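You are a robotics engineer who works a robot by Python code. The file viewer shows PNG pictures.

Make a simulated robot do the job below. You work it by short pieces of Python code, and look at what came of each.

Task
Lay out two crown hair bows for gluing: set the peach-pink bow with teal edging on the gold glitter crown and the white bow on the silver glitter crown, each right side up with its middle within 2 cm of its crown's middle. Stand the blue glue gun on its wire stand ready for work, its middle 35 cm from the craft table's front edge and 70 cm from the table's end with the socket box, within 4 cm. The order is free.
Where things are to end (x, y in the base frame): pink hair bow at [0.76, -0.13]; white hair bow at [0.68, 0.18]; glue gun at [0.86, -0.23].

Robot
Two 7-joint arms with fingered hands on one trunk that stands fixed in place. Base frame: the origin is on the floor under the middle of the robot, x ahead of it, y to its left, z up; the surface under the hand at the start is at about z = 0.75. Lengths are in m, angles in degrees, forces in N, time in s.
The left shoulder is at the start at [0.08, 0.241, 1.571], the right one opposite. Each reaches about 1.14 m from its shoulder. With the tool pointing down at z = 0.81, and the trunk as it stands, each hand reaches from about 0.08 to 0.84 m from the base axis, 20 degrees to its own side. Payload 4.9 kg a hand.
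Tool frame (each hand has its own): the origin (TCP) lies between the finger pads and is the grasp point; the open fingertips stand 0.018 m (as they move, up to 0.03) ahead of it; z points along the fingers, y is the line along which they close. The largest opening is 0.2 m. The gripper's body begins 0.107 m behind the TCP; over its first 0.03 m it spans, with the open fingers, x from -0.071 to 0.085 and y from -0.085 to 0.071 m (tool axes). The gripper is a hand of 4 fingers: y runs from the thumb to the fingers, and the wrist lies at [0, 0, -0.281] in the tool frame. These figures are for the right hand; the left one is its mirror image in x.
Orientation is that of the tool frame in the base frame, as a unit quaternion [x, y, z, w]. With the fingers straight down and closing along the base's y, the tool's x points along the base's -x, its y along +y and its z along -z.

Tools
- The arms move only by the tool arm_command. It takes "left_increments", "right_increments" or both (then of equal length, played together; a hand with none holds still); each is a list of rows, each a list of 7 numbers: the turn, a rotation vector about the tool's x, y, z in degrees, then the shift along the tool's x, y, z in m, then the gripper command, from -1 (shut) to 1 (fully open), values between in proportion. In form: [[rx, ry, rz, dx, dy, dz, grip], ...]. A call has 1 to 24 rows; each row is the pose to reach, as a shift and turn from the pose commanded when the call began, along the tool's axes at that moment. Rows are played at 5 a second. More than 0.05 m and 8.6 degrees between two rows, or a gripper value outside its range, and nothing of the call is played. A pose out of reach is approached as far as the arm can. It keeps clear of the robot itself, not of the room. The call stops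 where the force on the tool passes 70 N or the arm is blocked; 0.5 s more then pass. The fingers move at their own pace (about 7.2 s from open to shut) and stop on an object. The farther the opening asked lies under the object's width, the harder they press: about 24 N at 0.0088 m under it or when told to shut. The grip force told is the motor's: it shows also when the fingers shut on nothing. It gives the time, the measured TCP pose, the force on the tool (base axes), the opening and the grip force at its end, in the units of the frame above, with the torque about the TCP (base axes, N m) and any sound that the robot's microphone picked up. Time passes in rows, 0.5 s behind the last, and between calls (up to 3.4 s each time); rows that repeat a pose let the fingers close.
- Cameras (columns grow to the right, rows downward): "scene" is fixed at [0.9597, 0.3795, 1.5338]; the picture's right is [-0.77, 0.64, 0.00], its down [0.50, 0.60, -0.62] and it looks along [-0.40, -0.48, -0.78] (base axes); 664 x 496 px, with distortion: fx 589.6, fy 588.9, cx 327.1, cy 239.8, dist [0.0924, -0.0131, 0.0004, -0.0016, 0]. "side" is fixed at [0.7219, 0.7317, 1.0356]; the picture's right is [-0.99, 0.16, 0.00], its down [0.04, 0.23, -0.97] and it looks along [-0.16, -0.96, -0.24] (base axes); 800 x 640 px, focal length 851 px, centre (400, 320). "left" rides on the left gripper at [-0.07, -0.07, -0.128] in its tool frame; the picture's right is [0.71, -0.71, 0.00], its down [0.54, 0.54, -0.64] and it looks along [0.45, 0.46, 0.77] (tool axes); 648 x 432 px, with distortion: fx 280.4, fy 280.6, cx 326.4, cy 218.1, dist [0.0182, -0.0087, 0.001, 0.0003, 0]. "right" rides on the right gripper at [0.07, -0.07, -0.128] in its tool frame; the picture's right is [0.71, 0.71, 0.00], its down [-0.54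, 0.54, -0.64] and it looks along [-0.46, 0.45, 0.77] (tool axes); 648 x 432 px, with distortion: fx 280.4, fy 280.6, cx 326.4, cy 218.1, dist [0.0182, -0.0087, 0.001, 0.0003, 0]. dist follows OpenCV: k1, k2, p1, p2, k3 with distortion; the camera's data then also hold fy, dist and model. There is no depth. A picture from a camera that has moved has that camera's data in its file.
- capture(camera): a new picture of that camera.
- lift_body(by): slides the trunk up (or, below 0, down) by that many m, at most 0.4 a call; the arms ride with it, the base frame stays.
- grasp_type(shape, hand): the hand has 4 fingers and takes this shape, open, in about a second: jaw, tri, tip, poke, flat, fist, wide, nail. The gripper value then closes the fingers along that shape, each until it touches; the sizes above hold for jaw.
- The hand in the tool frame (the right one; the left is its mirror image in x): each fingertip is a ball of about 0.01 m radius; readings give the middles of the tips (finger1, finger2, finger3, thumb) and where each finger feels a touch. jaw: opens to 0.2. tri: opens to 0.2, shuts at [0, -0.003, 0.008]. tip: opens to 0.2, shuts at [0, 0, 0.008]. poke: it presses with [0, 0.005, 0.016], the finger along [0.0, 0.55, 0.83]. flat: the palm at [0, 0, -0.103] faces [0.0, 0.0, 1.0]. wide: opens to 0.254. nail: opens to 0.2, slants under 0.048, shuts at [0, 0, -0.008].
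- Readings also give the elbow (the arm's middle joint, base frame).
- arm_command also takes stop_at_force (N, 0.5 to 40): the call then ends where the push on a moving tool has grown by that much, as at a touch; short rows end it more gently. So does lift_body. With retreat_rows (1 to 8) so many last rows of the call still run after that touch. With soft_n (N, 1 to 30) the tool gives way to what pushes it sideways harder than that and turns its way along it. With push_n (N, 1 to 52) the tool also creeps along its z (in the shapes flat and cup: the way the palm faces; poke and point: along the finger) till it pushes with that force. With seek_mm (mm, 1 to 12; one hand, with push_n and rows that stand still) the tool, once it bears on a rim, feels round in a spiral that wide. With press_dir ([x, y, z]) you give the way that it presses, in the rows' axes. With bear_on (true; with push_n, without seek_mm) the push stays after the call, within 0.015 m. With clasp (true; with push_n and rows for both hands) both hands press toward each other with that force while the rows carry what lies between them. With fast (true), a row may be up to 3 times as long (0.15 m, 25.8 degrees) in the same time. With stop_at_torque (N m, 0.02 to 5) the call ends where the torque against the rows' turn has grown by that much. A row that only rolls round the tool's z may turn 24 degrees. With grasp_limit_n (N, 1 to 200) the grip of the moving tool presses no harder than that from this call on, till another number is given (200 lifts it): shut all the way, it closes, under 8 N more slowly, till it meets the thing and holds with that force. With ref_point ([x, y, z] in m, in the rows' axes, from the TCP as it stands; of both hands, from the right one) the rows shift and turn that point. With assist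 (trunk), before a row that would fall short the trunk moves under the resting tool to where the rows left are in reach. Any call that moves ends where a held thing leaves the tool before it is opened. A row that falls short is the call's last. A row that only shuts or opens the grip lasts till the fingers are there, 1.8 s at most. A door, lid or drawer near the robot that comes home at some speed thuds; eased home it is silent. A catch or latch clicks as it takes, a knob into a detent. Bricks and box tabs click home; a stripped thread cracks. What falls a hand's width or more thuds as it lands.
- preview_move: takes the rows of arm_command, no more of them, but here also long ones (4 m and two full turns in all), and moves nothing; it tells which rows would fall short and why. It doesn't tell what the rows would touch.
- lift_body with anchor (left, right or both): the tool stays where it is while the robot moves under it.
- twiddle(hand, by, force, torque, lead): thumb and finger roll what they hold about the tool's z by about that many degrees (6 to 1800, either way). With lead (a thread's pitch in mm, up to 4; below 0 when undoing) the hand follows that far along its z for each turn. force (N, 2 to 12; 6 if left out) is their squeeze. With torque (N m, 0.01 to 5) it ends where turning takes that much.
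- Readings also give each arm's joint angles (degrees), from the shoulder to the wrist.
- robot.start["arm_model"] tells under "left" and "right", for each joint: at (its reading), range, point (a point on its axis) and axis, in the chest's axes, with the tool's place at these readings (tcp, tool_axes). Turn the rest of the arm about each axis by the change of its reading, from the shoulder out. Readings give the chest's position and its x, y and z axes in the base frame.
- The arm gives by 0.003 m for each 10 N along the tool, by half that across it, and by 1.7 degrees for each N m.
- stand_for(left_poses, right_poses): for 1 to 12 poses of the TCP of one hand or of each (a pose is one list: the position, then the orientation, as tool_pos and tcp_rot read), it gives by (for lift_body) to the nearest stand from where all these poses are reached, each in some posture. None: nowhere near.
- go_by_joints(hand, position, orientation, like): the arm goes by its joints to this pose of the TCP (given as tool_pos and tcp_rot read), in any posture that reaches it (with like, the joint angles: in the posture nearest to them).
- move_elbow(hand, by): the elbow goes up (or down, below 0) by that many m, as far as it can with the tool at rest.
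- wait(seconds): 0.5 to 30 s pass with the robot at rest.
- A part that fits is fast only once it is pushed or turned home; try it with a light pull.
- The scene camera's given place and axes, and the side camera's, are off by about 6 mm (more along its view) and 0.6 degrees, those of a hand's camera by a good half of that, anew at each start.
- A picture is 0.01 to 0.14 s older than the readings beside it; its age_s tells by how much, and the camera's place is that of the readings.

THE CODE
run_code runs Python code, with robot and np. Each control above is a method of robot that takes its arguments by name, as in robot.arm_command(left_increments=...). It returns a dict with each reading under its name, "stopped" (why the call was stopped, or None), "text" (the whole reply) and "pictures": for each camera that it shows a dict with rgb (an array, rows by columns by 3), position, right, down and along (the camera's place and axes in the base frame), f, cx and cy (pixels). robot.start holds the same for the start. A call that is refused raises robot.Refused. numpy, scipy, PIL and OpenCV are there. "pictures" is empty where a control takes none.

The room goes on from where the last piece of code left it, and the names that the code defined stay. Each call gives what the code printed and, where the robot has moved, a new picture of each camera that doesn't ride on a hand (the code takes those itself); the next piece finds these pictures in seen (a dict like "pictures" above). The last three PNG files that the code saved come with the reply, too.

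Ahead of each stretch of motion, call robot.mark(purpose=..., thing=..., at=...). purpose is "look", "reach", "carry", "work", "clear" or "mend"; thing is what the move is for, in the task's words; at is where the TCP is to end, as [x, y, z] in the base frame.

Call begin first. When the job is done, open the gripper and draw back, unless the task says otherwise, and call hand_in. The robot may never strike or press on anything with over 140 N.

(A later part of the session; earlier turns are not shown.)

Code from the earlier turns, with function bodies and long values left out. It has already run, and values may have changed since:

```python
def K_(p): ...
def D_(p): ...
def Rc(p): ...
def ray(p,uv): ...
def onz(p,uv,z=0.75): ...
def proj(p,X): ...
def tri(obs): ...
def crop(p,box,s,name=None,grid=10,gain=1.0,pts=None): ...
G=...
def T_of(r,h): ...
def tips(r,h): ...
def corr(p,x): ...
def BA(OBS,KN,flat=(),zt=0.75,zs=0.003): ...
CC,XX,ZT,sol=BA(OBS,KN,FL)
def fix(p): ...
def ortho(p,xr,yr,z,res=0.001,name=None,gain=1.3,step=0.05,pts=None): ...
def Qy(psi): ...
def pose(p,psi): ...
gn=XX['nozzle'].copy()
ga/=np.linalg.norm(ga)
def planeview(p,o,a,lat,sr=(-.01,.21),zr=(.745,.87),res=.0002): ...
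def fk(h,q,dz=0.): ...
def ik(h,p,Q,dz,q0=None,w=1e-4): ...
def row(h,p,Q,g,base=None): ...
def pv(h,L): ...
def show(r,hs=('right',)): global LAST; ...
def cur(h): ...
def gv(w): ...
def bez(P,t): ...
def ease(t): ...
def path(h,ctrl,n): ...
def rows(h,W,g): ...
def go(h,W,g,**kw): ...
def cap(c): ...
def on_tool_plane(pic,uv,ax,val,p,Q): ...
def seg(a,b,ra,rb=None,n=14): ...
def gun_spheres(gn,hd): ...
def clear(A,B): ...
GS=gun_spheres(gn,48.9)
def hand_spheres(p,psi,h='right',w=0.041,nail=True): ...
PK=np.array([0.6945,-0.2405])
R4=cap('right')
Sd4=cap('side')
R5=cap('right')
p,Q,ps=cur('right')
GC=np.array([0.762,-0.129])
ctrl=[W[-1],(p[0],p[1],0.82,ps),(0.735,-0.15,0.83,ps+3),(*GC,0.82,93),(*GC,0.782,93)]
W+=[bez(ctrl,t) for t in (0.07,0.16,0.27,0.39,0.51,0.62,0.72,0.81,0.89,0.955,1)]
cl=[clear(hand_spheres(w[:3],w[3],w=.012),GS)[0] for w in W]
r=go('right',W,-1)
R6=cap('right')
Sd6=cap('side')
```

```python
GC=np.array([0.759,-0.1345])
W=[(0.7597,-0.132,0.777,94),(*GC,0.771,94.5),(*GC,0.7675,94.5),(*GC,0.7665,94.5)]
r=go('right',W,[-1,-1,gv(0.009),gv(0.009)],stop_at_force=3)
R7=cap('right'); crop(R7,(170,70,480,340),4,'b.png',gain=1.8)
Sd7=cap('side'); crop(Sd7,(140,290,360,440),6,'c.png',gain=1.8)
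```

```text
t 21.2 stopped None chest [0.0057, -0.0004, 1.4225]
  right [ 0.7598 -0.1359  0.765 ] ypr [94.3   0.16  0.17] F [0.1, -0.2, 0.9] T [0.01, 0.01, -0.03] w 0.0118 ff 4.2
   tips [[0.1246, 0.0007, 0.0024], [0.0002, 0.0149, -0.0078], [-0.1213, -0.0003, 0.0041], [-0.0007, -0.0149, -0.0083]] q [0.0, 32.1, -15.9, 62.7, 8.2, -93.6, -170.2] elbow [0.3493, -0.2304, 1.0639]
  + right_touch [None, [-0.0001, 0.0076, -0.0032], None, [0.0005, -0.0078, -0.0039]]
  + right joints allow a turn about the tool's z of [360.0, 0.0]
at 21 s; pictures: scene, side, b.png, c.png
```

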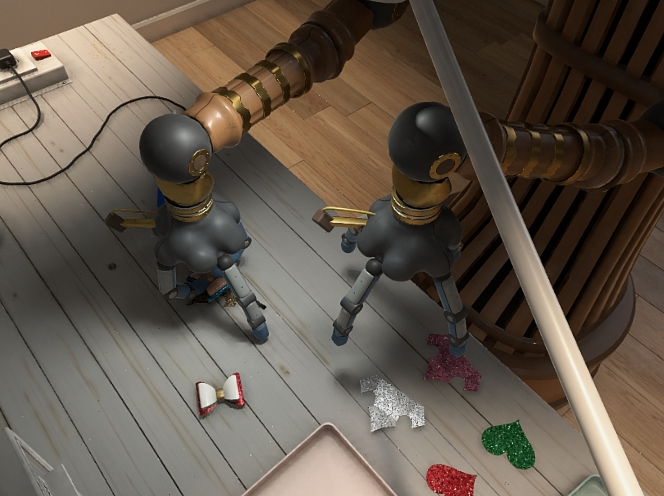

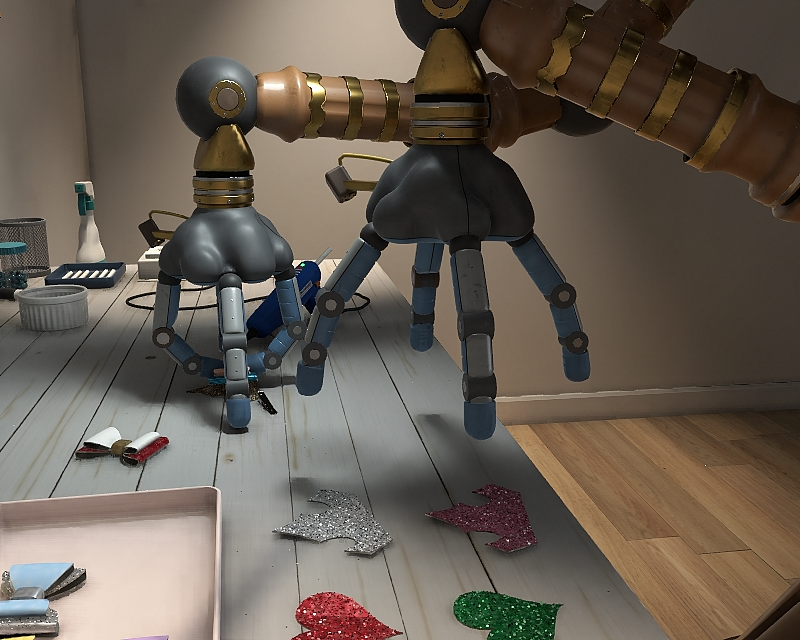

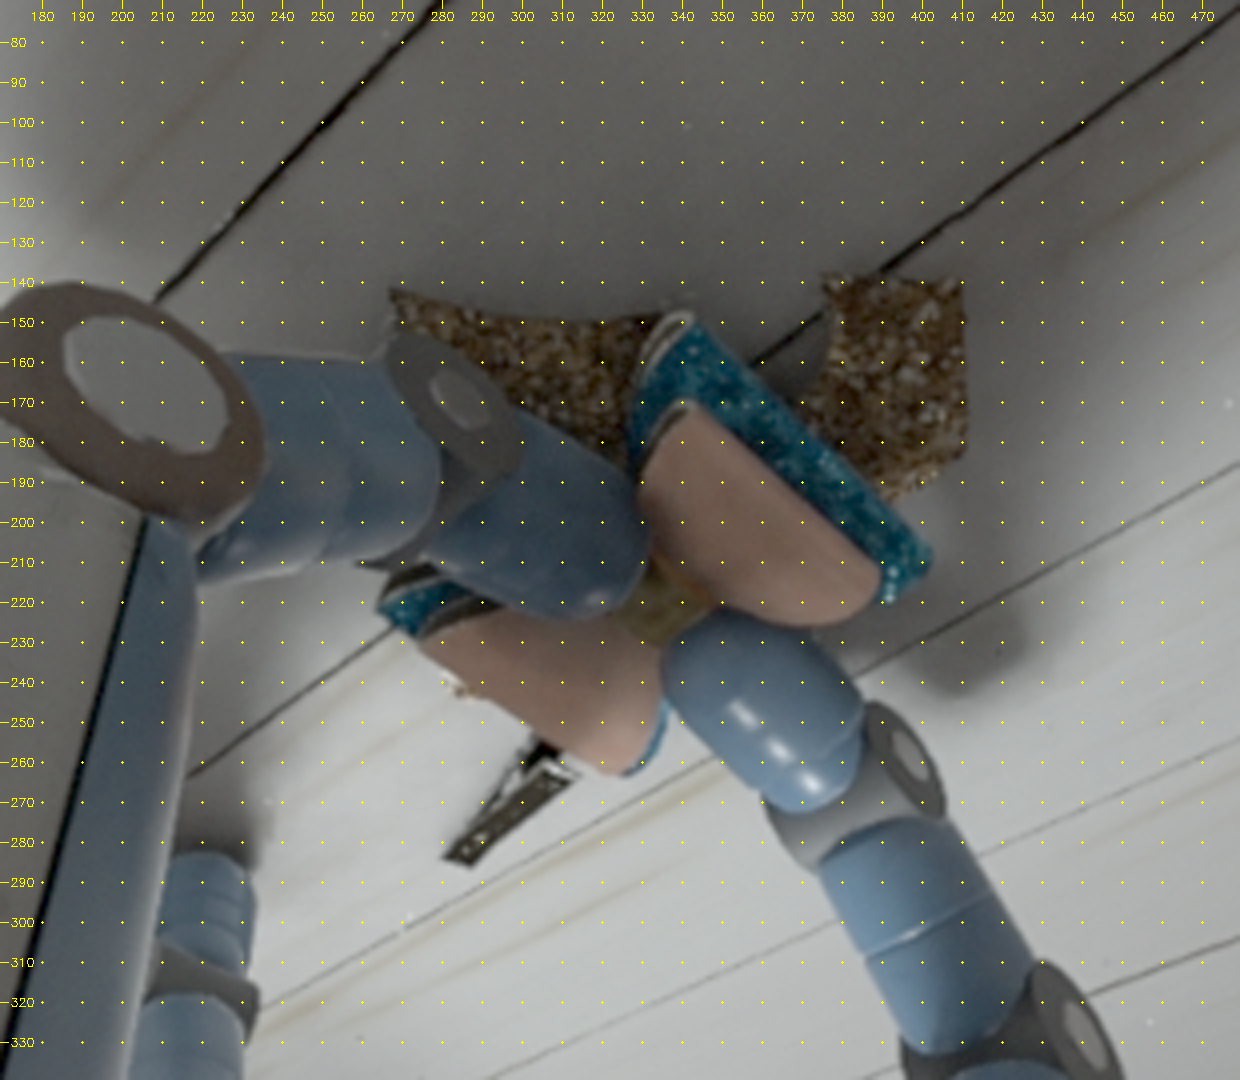

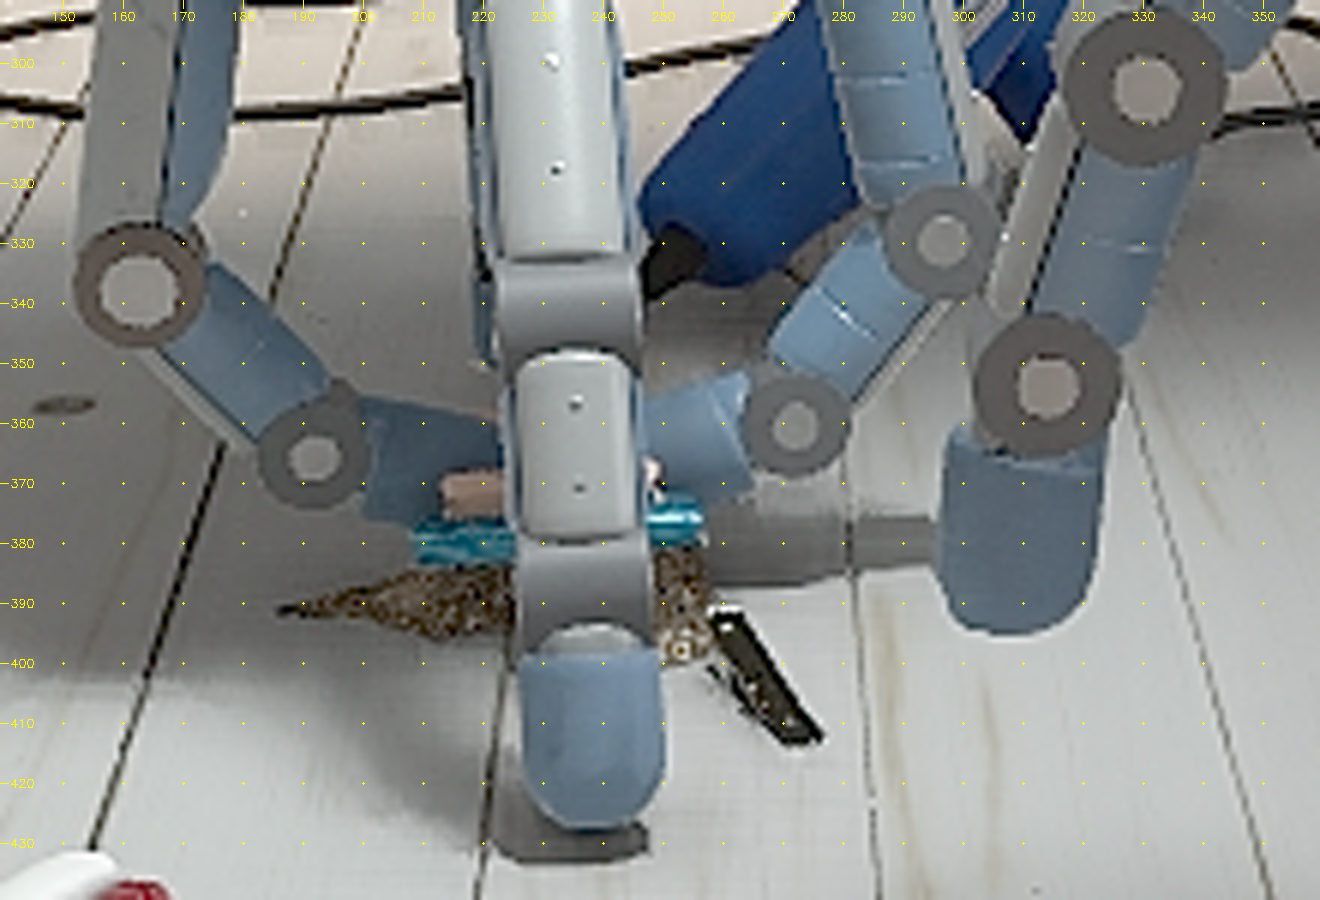

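```python
GC=np.array([0.759,-0.1355])
W=[(*GC,z,94.3) for z in (0.7646,0.764,0.763,0.7615,0.760,0.758,0.7565,0.7552)]
r=go('right',W,gv(0.0135),stop_at_force=5)
R7=cap('right'); crop(R7,(170,70,480,340),4,'b.png',gain=1.8)
Sd7=cap('side'); crop(Sd7,(140,290,360,440),6,'c.png',gain=1.8)
```

```text
t 23.2 stopped stopped in row 7 (right hand): the force on the tool changed by as much as was asked; the commanded pose now lies on the row's line, as far along as the tool got chest [0.0055, -0.0005, 1.4225]
  right [ 0.7596 -0.1359  0.7623] ypr [94.3  -0.32 -0.01] F [0.1, -0.3, 2.0] T [0.18, 0.02, -0.01] w 0.0141 ff 0.0
   tips [[0.1259, 0.0004, 0.002], [-0.0007, 0.0163, -0.0074], [-0.1221, 0.0006, 0.0027], [-0.0002, -0.0153, -0.0075]] q [0.1, 32.1, -15.9, 62.2, 8.5, -93.0, -170.3] elbow [0.3509, -0.2302, 1.0632]
  + right_touch [[0.1256, 0.0004, 0.0103], [0.0003, 0.0074, -0.0071], [-0.1225, 0.0001, 0.0114], [-0.0011, -0.0083, -0.0054]]
  + right joints allow a turn about the tool's z of [360.0, 0.0]
  + stopped in row 7 (right hand) the force on the tool changed by as much as was asked; the commanded pose now lies on the row's line, as far along as the tool got
at 23 s; pictures: scene, side, b.png, c.png
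```

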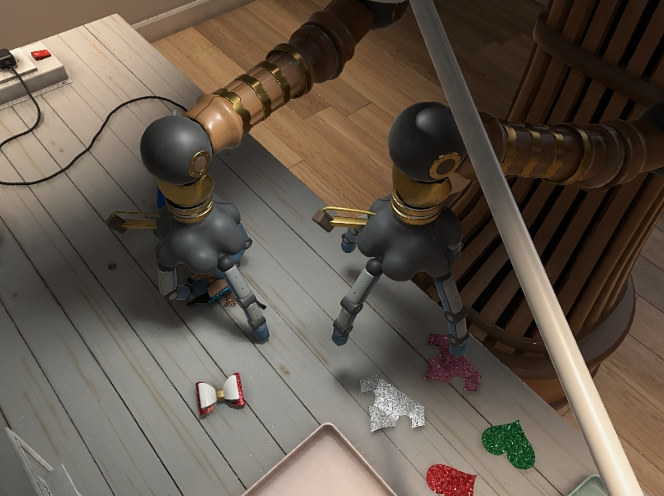

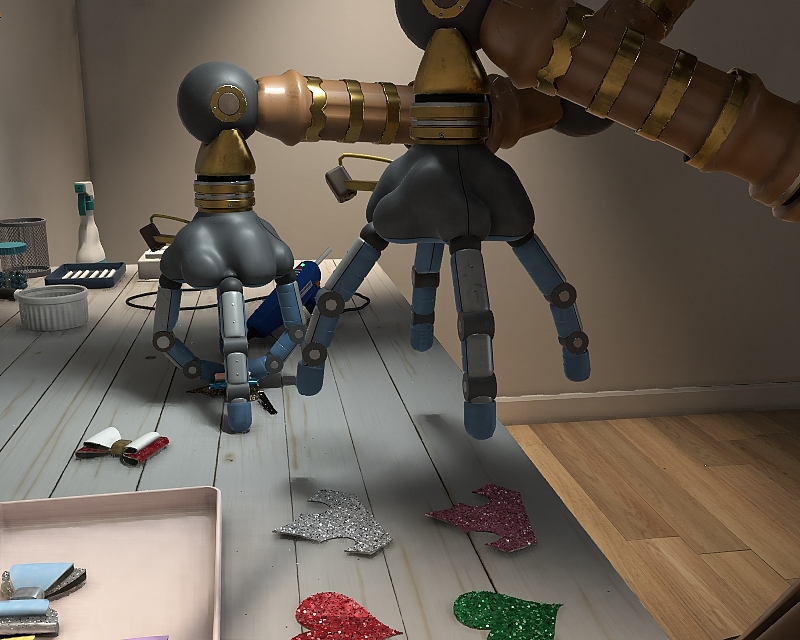

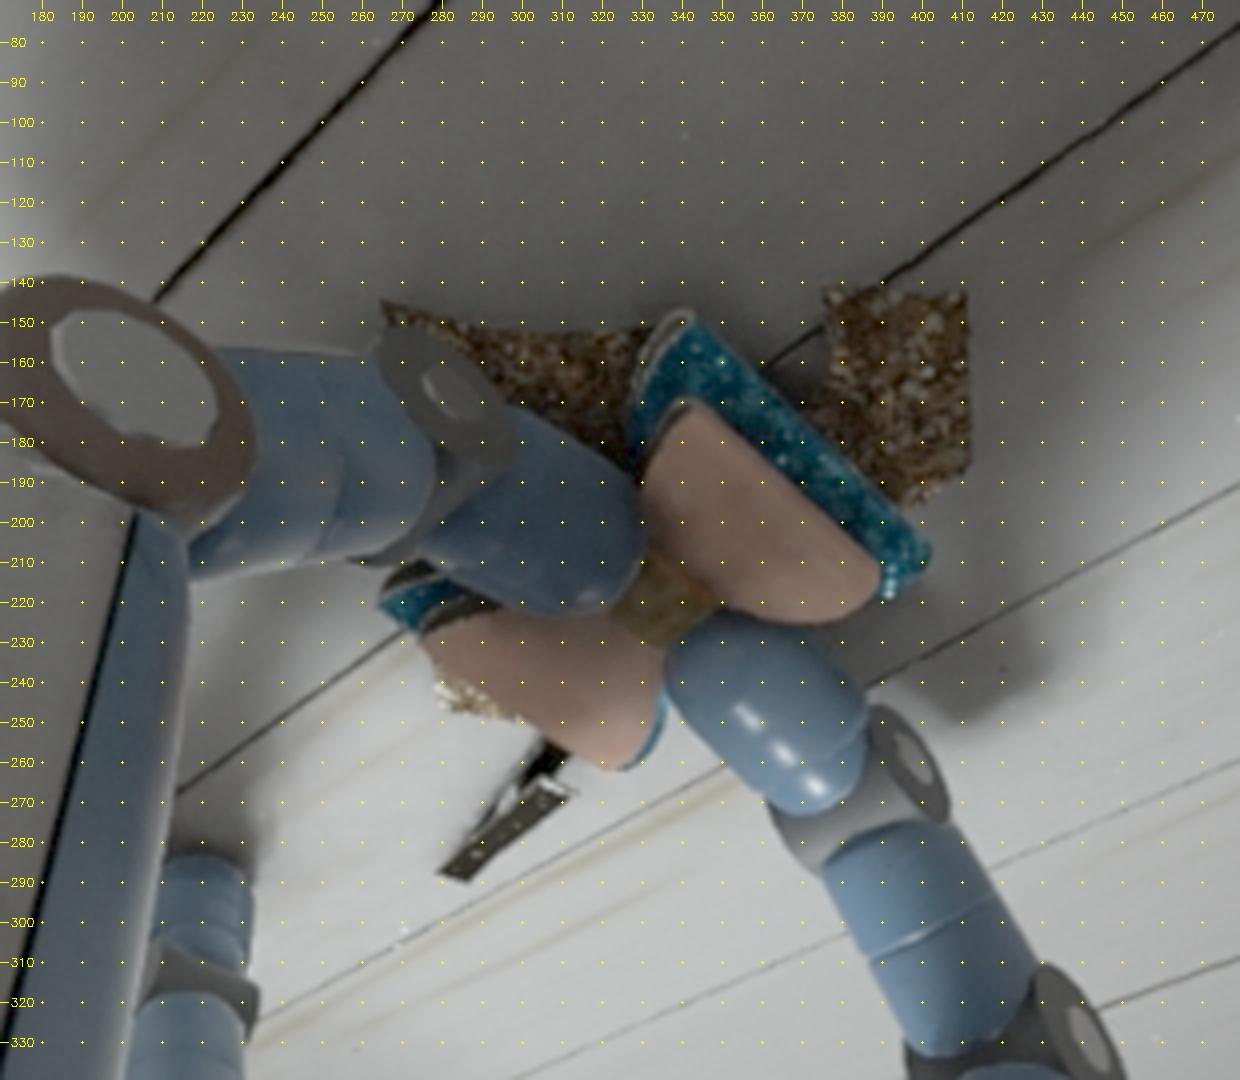

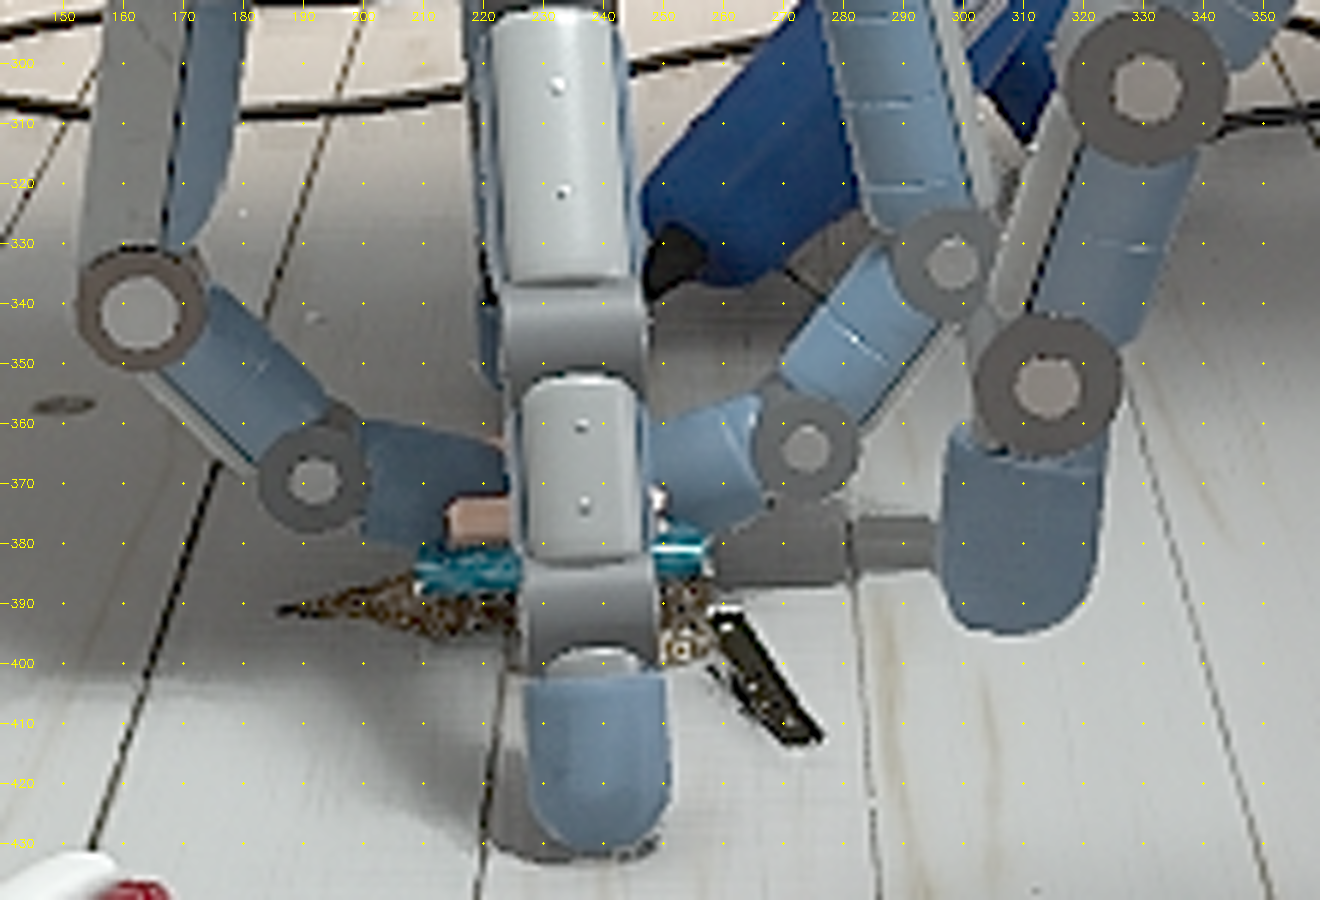

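```python
p,Q,ps=cur('right')
robot.mark(purpose='clear',thing='pink hair bow',at=[0.755,-0.145,0.86])
r=robot.arm_command(right_increments=[[0,0,0,0,0,0,gv(0.02)],[0,0,0,0,0,0,gv(0.04)]]); show(r)
R8=cap('right'); crop(R8,(170,70,480,340),4,'b.png',gain=1.8)
```

```text
t 24.9 stopped None chest [0.0057, -0.0004, 1.4225]
  right [ 0.7594 -0.1347  0.7609] ypr [94.3   0.09 -0.24] F [0.2, 0.3, 0.1] T [0.01, -0.02, 0.02] w 0.0406 ff 0.1
   tips [[0.1452, -0.0002, -0.0122], [-0.0001, 0.0296, -0.0079], [-0.1413, -0.0001, -0.009], [-0.0003, -0.0303, -0.008]] q [0.0, 31.8, -16.0, 62.6, 8.2, -92.9, -170.1] elbow [0.3507, -0.2292, 1.0617]
  + left_mean force [-0.12, -0.06, 0.04]
  + right_mean force [0.01, 0.09, 1.41]
  + right joints allow a turn about the tool's z of [360.0, 0.0]
at 25 s; pictures: scene, side, b.png
```

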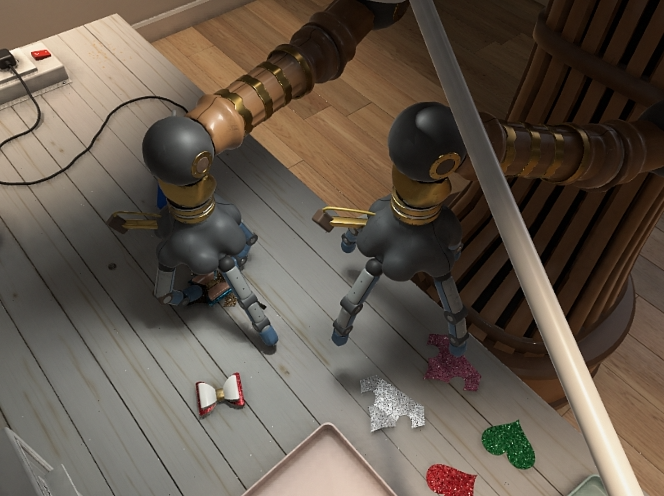

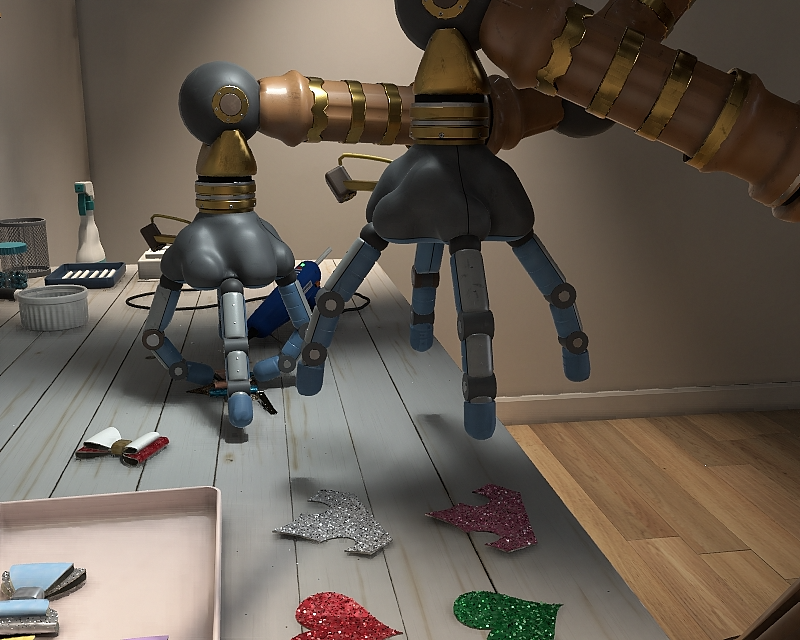

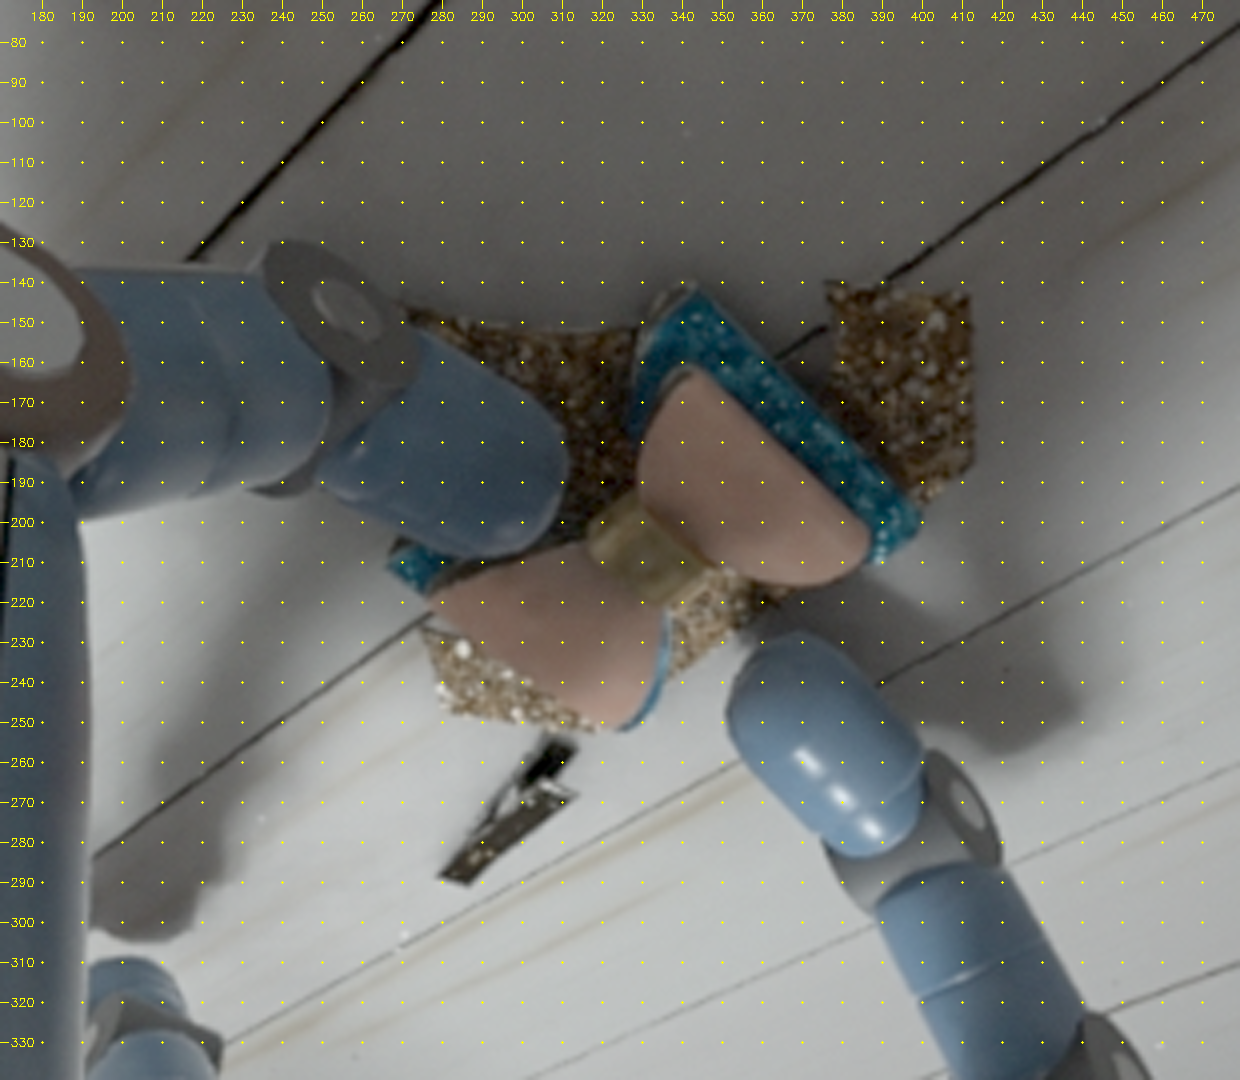

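```python
p,Q,ps=cur('right')
S0=0.096
GP=gn[:2]-S0*ga; print(GP)
robot.mark(purpose='reach',thing='glue gun',at=[*map(float,GP),0.816])
W=path('right',[(p[0],p[1],0.82,ps),(p[0],p[1],0.865,ps-2),(0.742,-0.19,0.875,83)],8)
print([clear(hand_spheres(w[:3],w[3]),GS)[0] for w in W])
r=go('right',W,[gv(.04)]*3+[gv(w) for w in (.06,.09,.12,.15,.15)],grasp_limit_n=200)
show(robot.grasp_type(shape='tip',hand='right'))
W=path('right',[(0.71,-0.29,0.89,62),(*GP,0.885,49),(*GP,0.865,49)],12)
print([clear(hand_spheres(w[:3],w[3],w=ww,nail=False),GS)[0] for w,ww in zip(W,np.linspace(.2,.07,12))])
t=robot.preview_move(right_increments=rows('right',W,0))['text']; print(t)
assert 'every row' in t
r=go('right',W,gv(0.065))
R9=cap('right'); crop(R9,(0,0,648,432),2,'b.png',gain=1.6,grid=50,pts=[XX[k] for k in G])
```

```text
[ 0.6848 -0.3662]
[np.float64(0.0219), np.float64(0.0323), np.float64(0.0432), np.float64(0.0558), np.float64(0.0657), np.float64(0.0687), np.float64(0.0665), np.float64(0.0631)]
t 27.0 stopped None chest [0.0055, -0.0007, 1.4225]
  right [ 0.7421 -0.1923  0.8763] ypr [82.94 -0.08  0.09] F [-0.2, -0.6, -0.2] T [-0.01, -0.01, 0.0] w 0.1103 ff 0.1
   tips [[0.1452, -0.0002, -0.0122], [-0.0005, 0.0653, 0.0079], [-0.1449, 0.0002, -0.0119], [0.0002, -0.065, 0.0074]] q [4.8, 30.3, -13.7, 80.8, 7.3, -110.0, -163.3] elbow [0.3414, -0.2523, 1.0552]
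  + right joints allow a turn about the tool's z of [360.0, -10.0]
t 28.1 stopped None chest [0.0056, -0.0007, 1.4225]
  right [ 0.7422 -0.1921  0.8762] ypr [82.94  0.01  0.16] F [-0.6, 0.3, -0.5] T [0.03, 0.02, -0.02] w 0.1945 ff 0.1
   tips [[0.1452, -0.0002, -0.0122], [0.0001, 0.1105, 0.0077], [-0.1449, 0.0002, -0.0119], [0.0, -0.1079, 0.0089]] q [4.8, 30.4, -13.7, 80.7, 7.3, -110.1, -163.3] elbow [0.3414, -0.2523, 1.0552]
[np.float64(0.0587), np.float64(0.0507), np.float64(0.0432), np.float64(0.0421), np.float64(0.0313), np.float64(0.0305), np.float64(0.0376), np.float64(0.0454), np.float64(0.0496), np.float64(0.0447), np.float64(0.0382), np.float64(0.0325)]
every row is in reach
right fingertips at the last pose, as now bent (base frame): [[0.588, -0.475, 0.876], [0.601, -0.293, 0.855], [0.779, -0.255, 0.876], [0.766, -0.436, 0.855]]
t 30.9 stopped None chest [0.0072, -0.0016, 1.4212]
  right [ 0.6834 -0.3656  0.8635] ypr [49.03 -0.46  0.17] F [0.1, -0.4, 0.6] T [0.0, 0.03, 0.0] w 0.0641 ff 0.1
   tips [[0.1443, 0.0002, -0.0116], [-0.0002, 0.0368, 0.0069], [-0.1417, 0.0, -0.0099], [0.0001, -0.0409, 0.0072]] q [14.5, 23.4, -3.5, 89.4, 2.0, -112.5, -149.3] elbow [0.2899, -0.2915, 1.0295]
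  + right joints allow a turn about the tool's z of [360.0, -30.0]
at 31 s; pictures: scene, side, b.png
```

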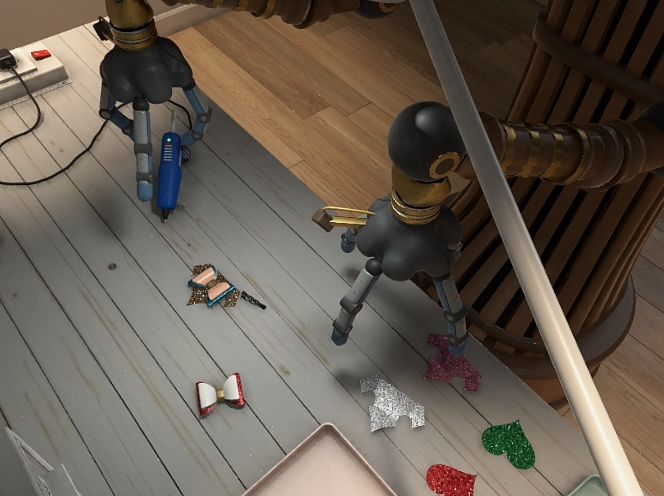

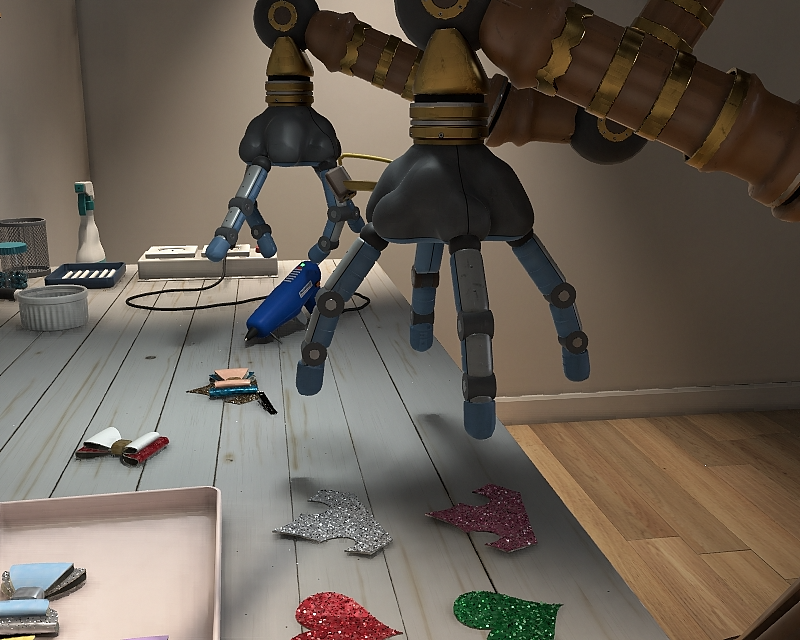

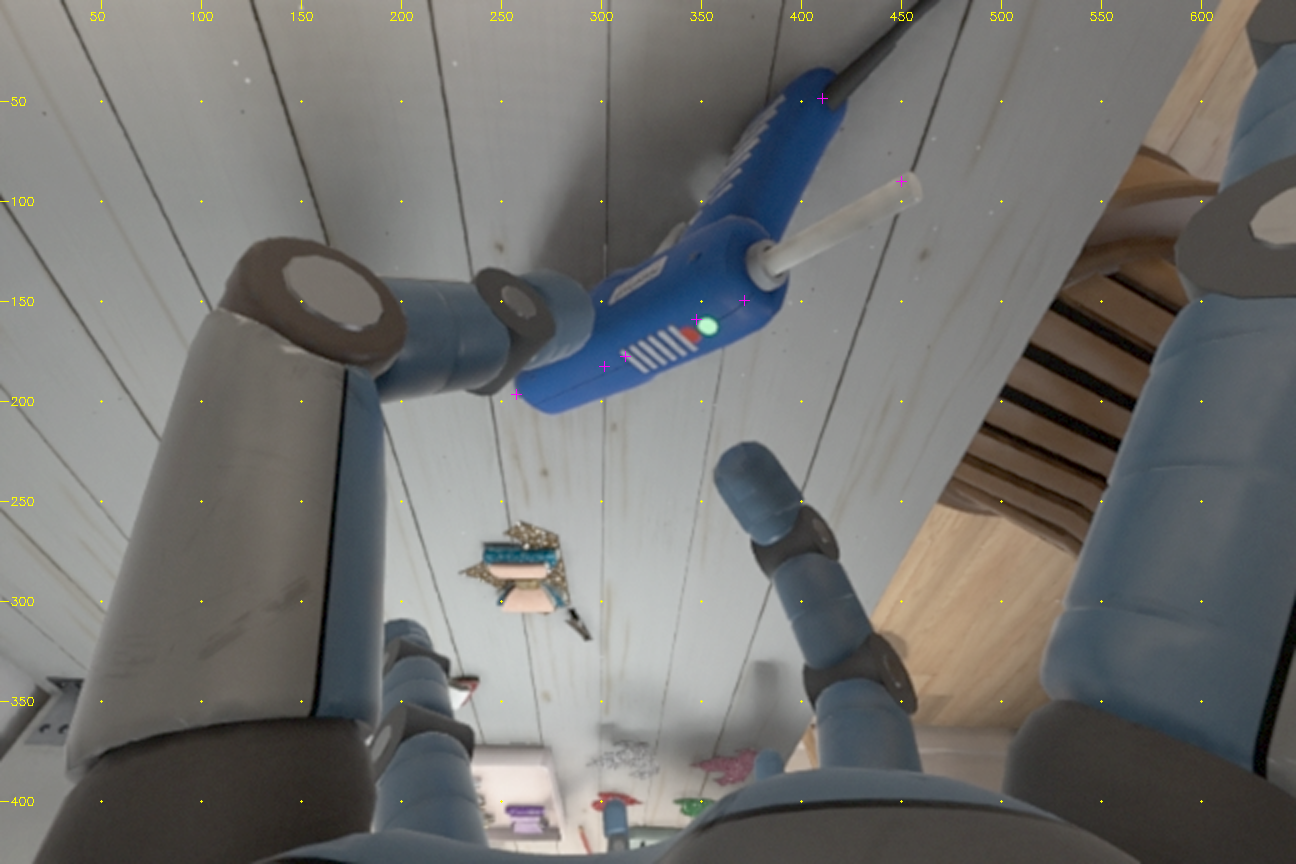

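```python
led=onz(fix(R9),(353,162.5),0.8385); st=onz(fix(R9),(456,92.5),0.852); print(led-XX['led'],st-XX['stickend'])
off=((led-XX['led'])+(st-XX['stickend']))[:2]/2
assert np.linalg.norm(off)<0.006
GP=gn[:2]+0.8*off-0.095*ga; print(GP)
r=go('right',path('right',[(*GP,0.845,49),(*GP,0.816,49)],6),gv(0.062),stop_at_force=4)
R10=cap('right'); crop(R10,(150,0,648,332),2,'b.png',gain=1.6,grid=50)
S10=cap('scene'); crop(S10,(90,60,250,250),5,'a.png',gain=1.6)
Sd10=cap('side'); crop(Sd10,(190,200,390,360),6,'c.png',gain=1.6)
```

```text
[-0.0009  0.0004 -0.0008] [-0.0006 -0.0001 -0.001 ]
[ 0.6848 -0.3653]
t 33.4 stopped None chest [0.0071, -0.0016, 1.4212]
  right [ 0.685  -0.3642  0.817 ] ypr [48.93  0.09 -0.21] F [0.7, -0.6, -0.3] T [-0.01, 0.04, 0.02] w 0.0632 ff 0.0
   tips [[0.1461, 0.0003, -0.013], [0.0002, 0.0411, 0.007], [-0.1463, 0.0003, -0.0142], [-0.0007, -0.0413, 0.0087]] q [14.5, 21.9, -4.2, 85.0, 1.4, -106.5, -149.1] elbow [0.2773, -0.2856, 1.0204]
  + right joints allow a turn about the tool's z of [360.0, -30.0]
at 33 s; pictures: scene, side, b.png, a.png, c.png
```

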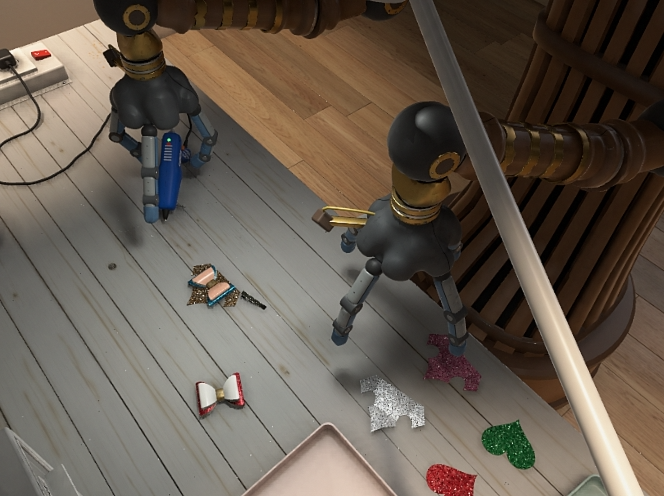

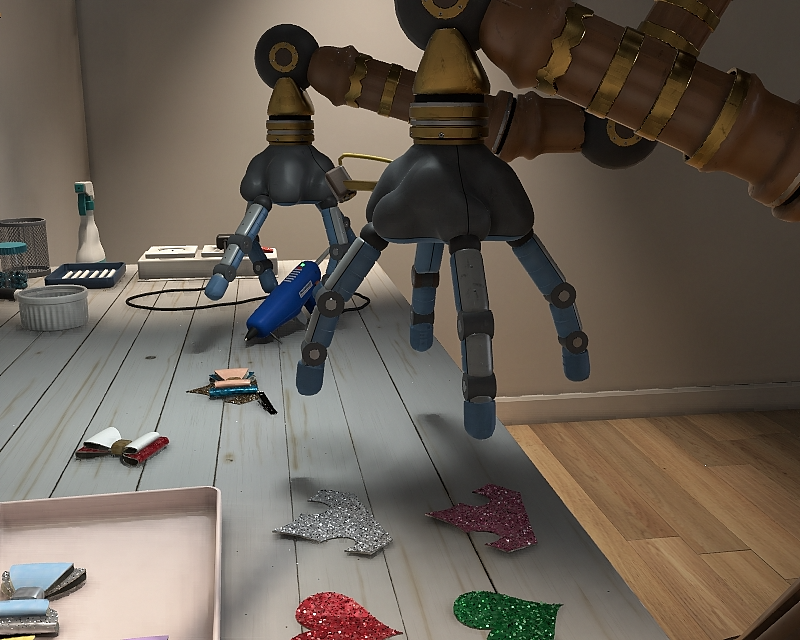

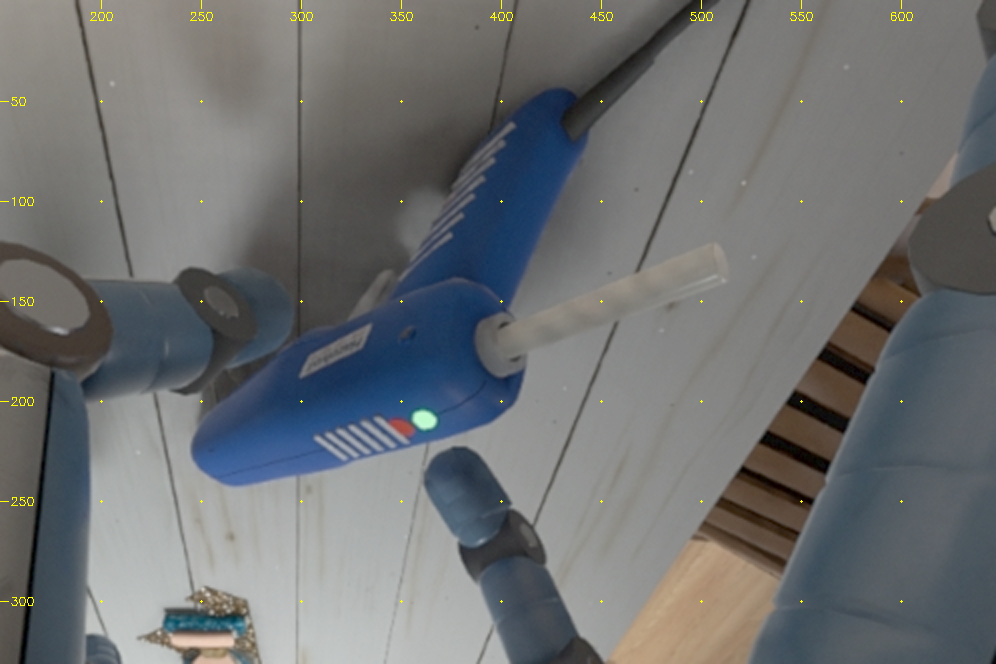

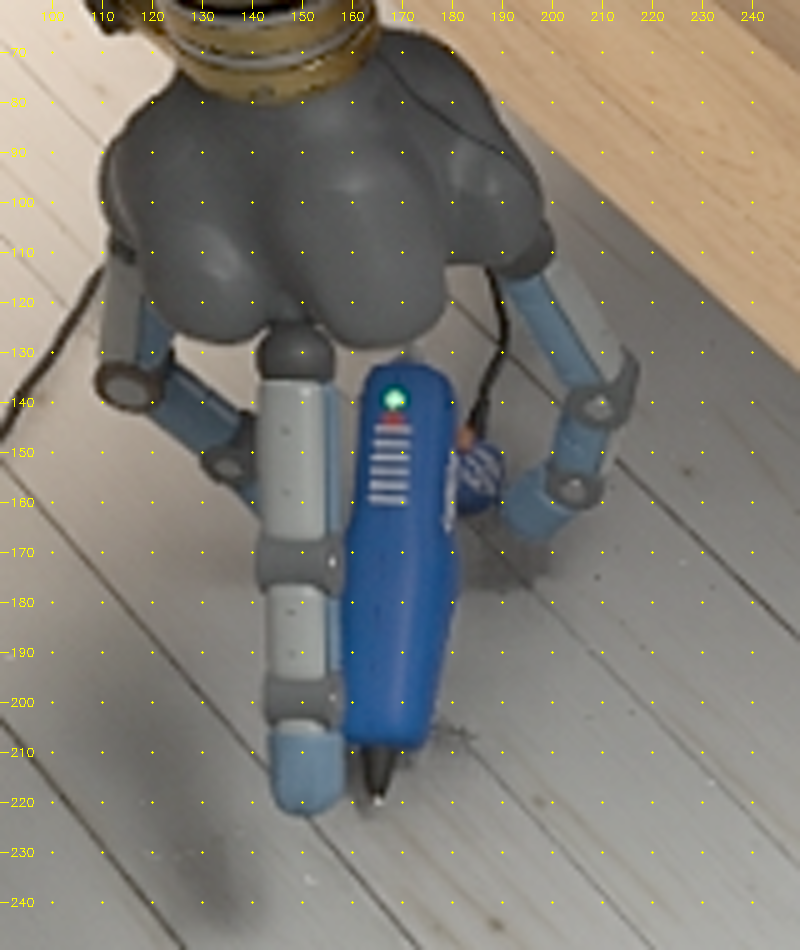

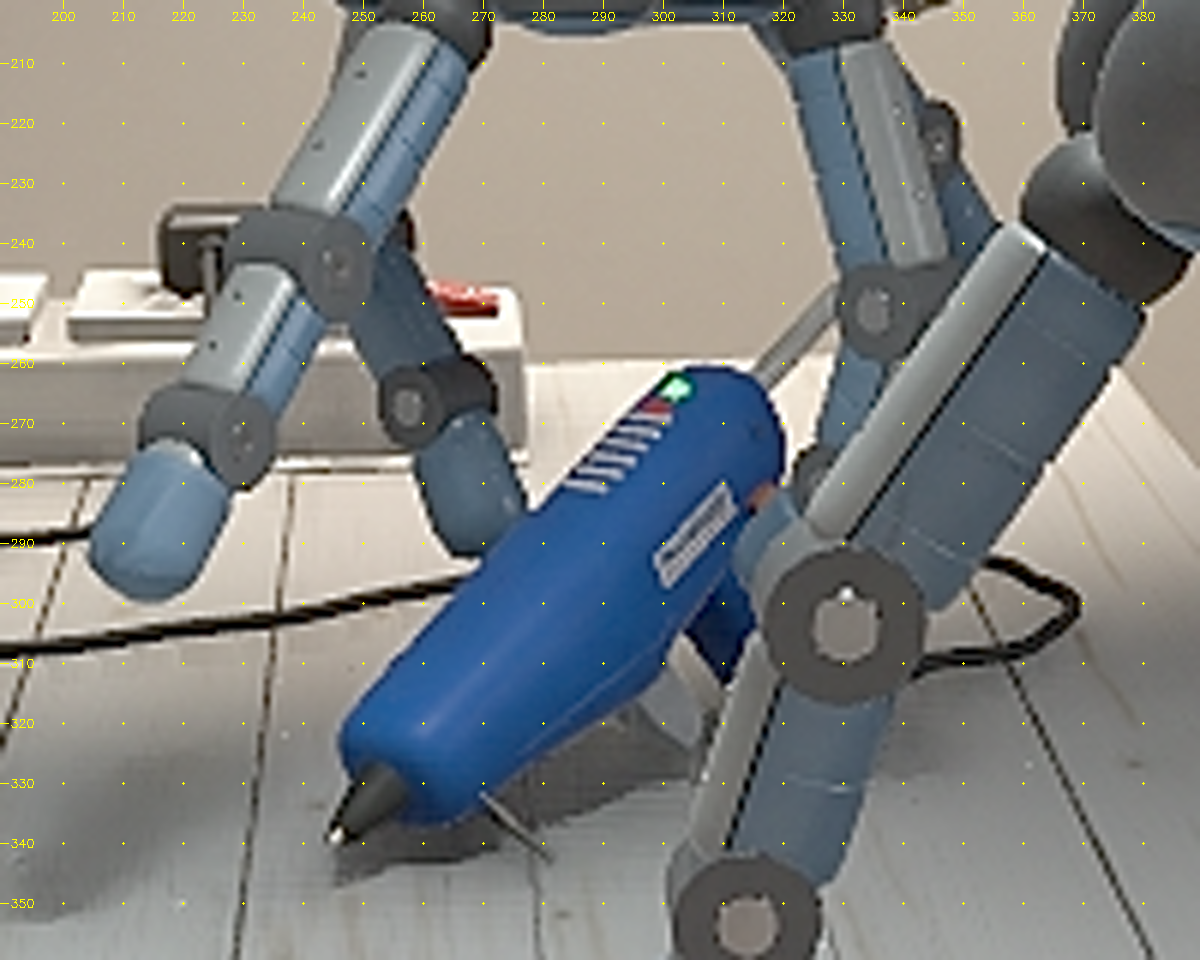

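```python
r=robot.arm_command(right_increments=[[0,0,0,0,0,0,-1]],grasp_limit_n=20); show(r)
R11=cap('right'); crop(R11,(150,0,648,332),2,'b.png',gain=1.6,grid=50)
S11=cap('scene'); crop(S11,(90,60,250,250),5,'a.png',gain=1.6)
Sd11=cap('side'); crop(Sd11,(190,200,390,360),6,'c.png',gain=1.6)
```

```text
t 35.7 stopped None chest [0.0072, -0.0016, 1.4211]
  right [ 0.6845 -0.3643  0.8162] ypr [48.93  0.09 -0.21] F [0.0, 0.3, 0.5] T [0.0, -0.03, 0.01] w 0.0277 ff 20.6
   tips [[0.1321, 0.0005, -0.0034], [0.0002, 0.0188, 0.0084], [-0.1326, 0.0006, -0.003], [0.0005, -0.0253, 0.0077]] q [14.5, 21.8, -4.2, 85.0, 1.4, -106.4, -149.1] elbow [0.2773, -0.2856, 1.0204]
  + left_mean force [-0.09, 0.02, -0.09]
  + right_mean force [0.21, -0.01, 0.32]
  + right_touch [None, [0.0005, 0.013, 0.0078], None, [0.0004, -0.0185, 0.0069]]
  + right joints allow a turn about the tool's z of [360.0, -30.0]
at 36 s; pictures: scene, side, b.png, a.png, c.png
```

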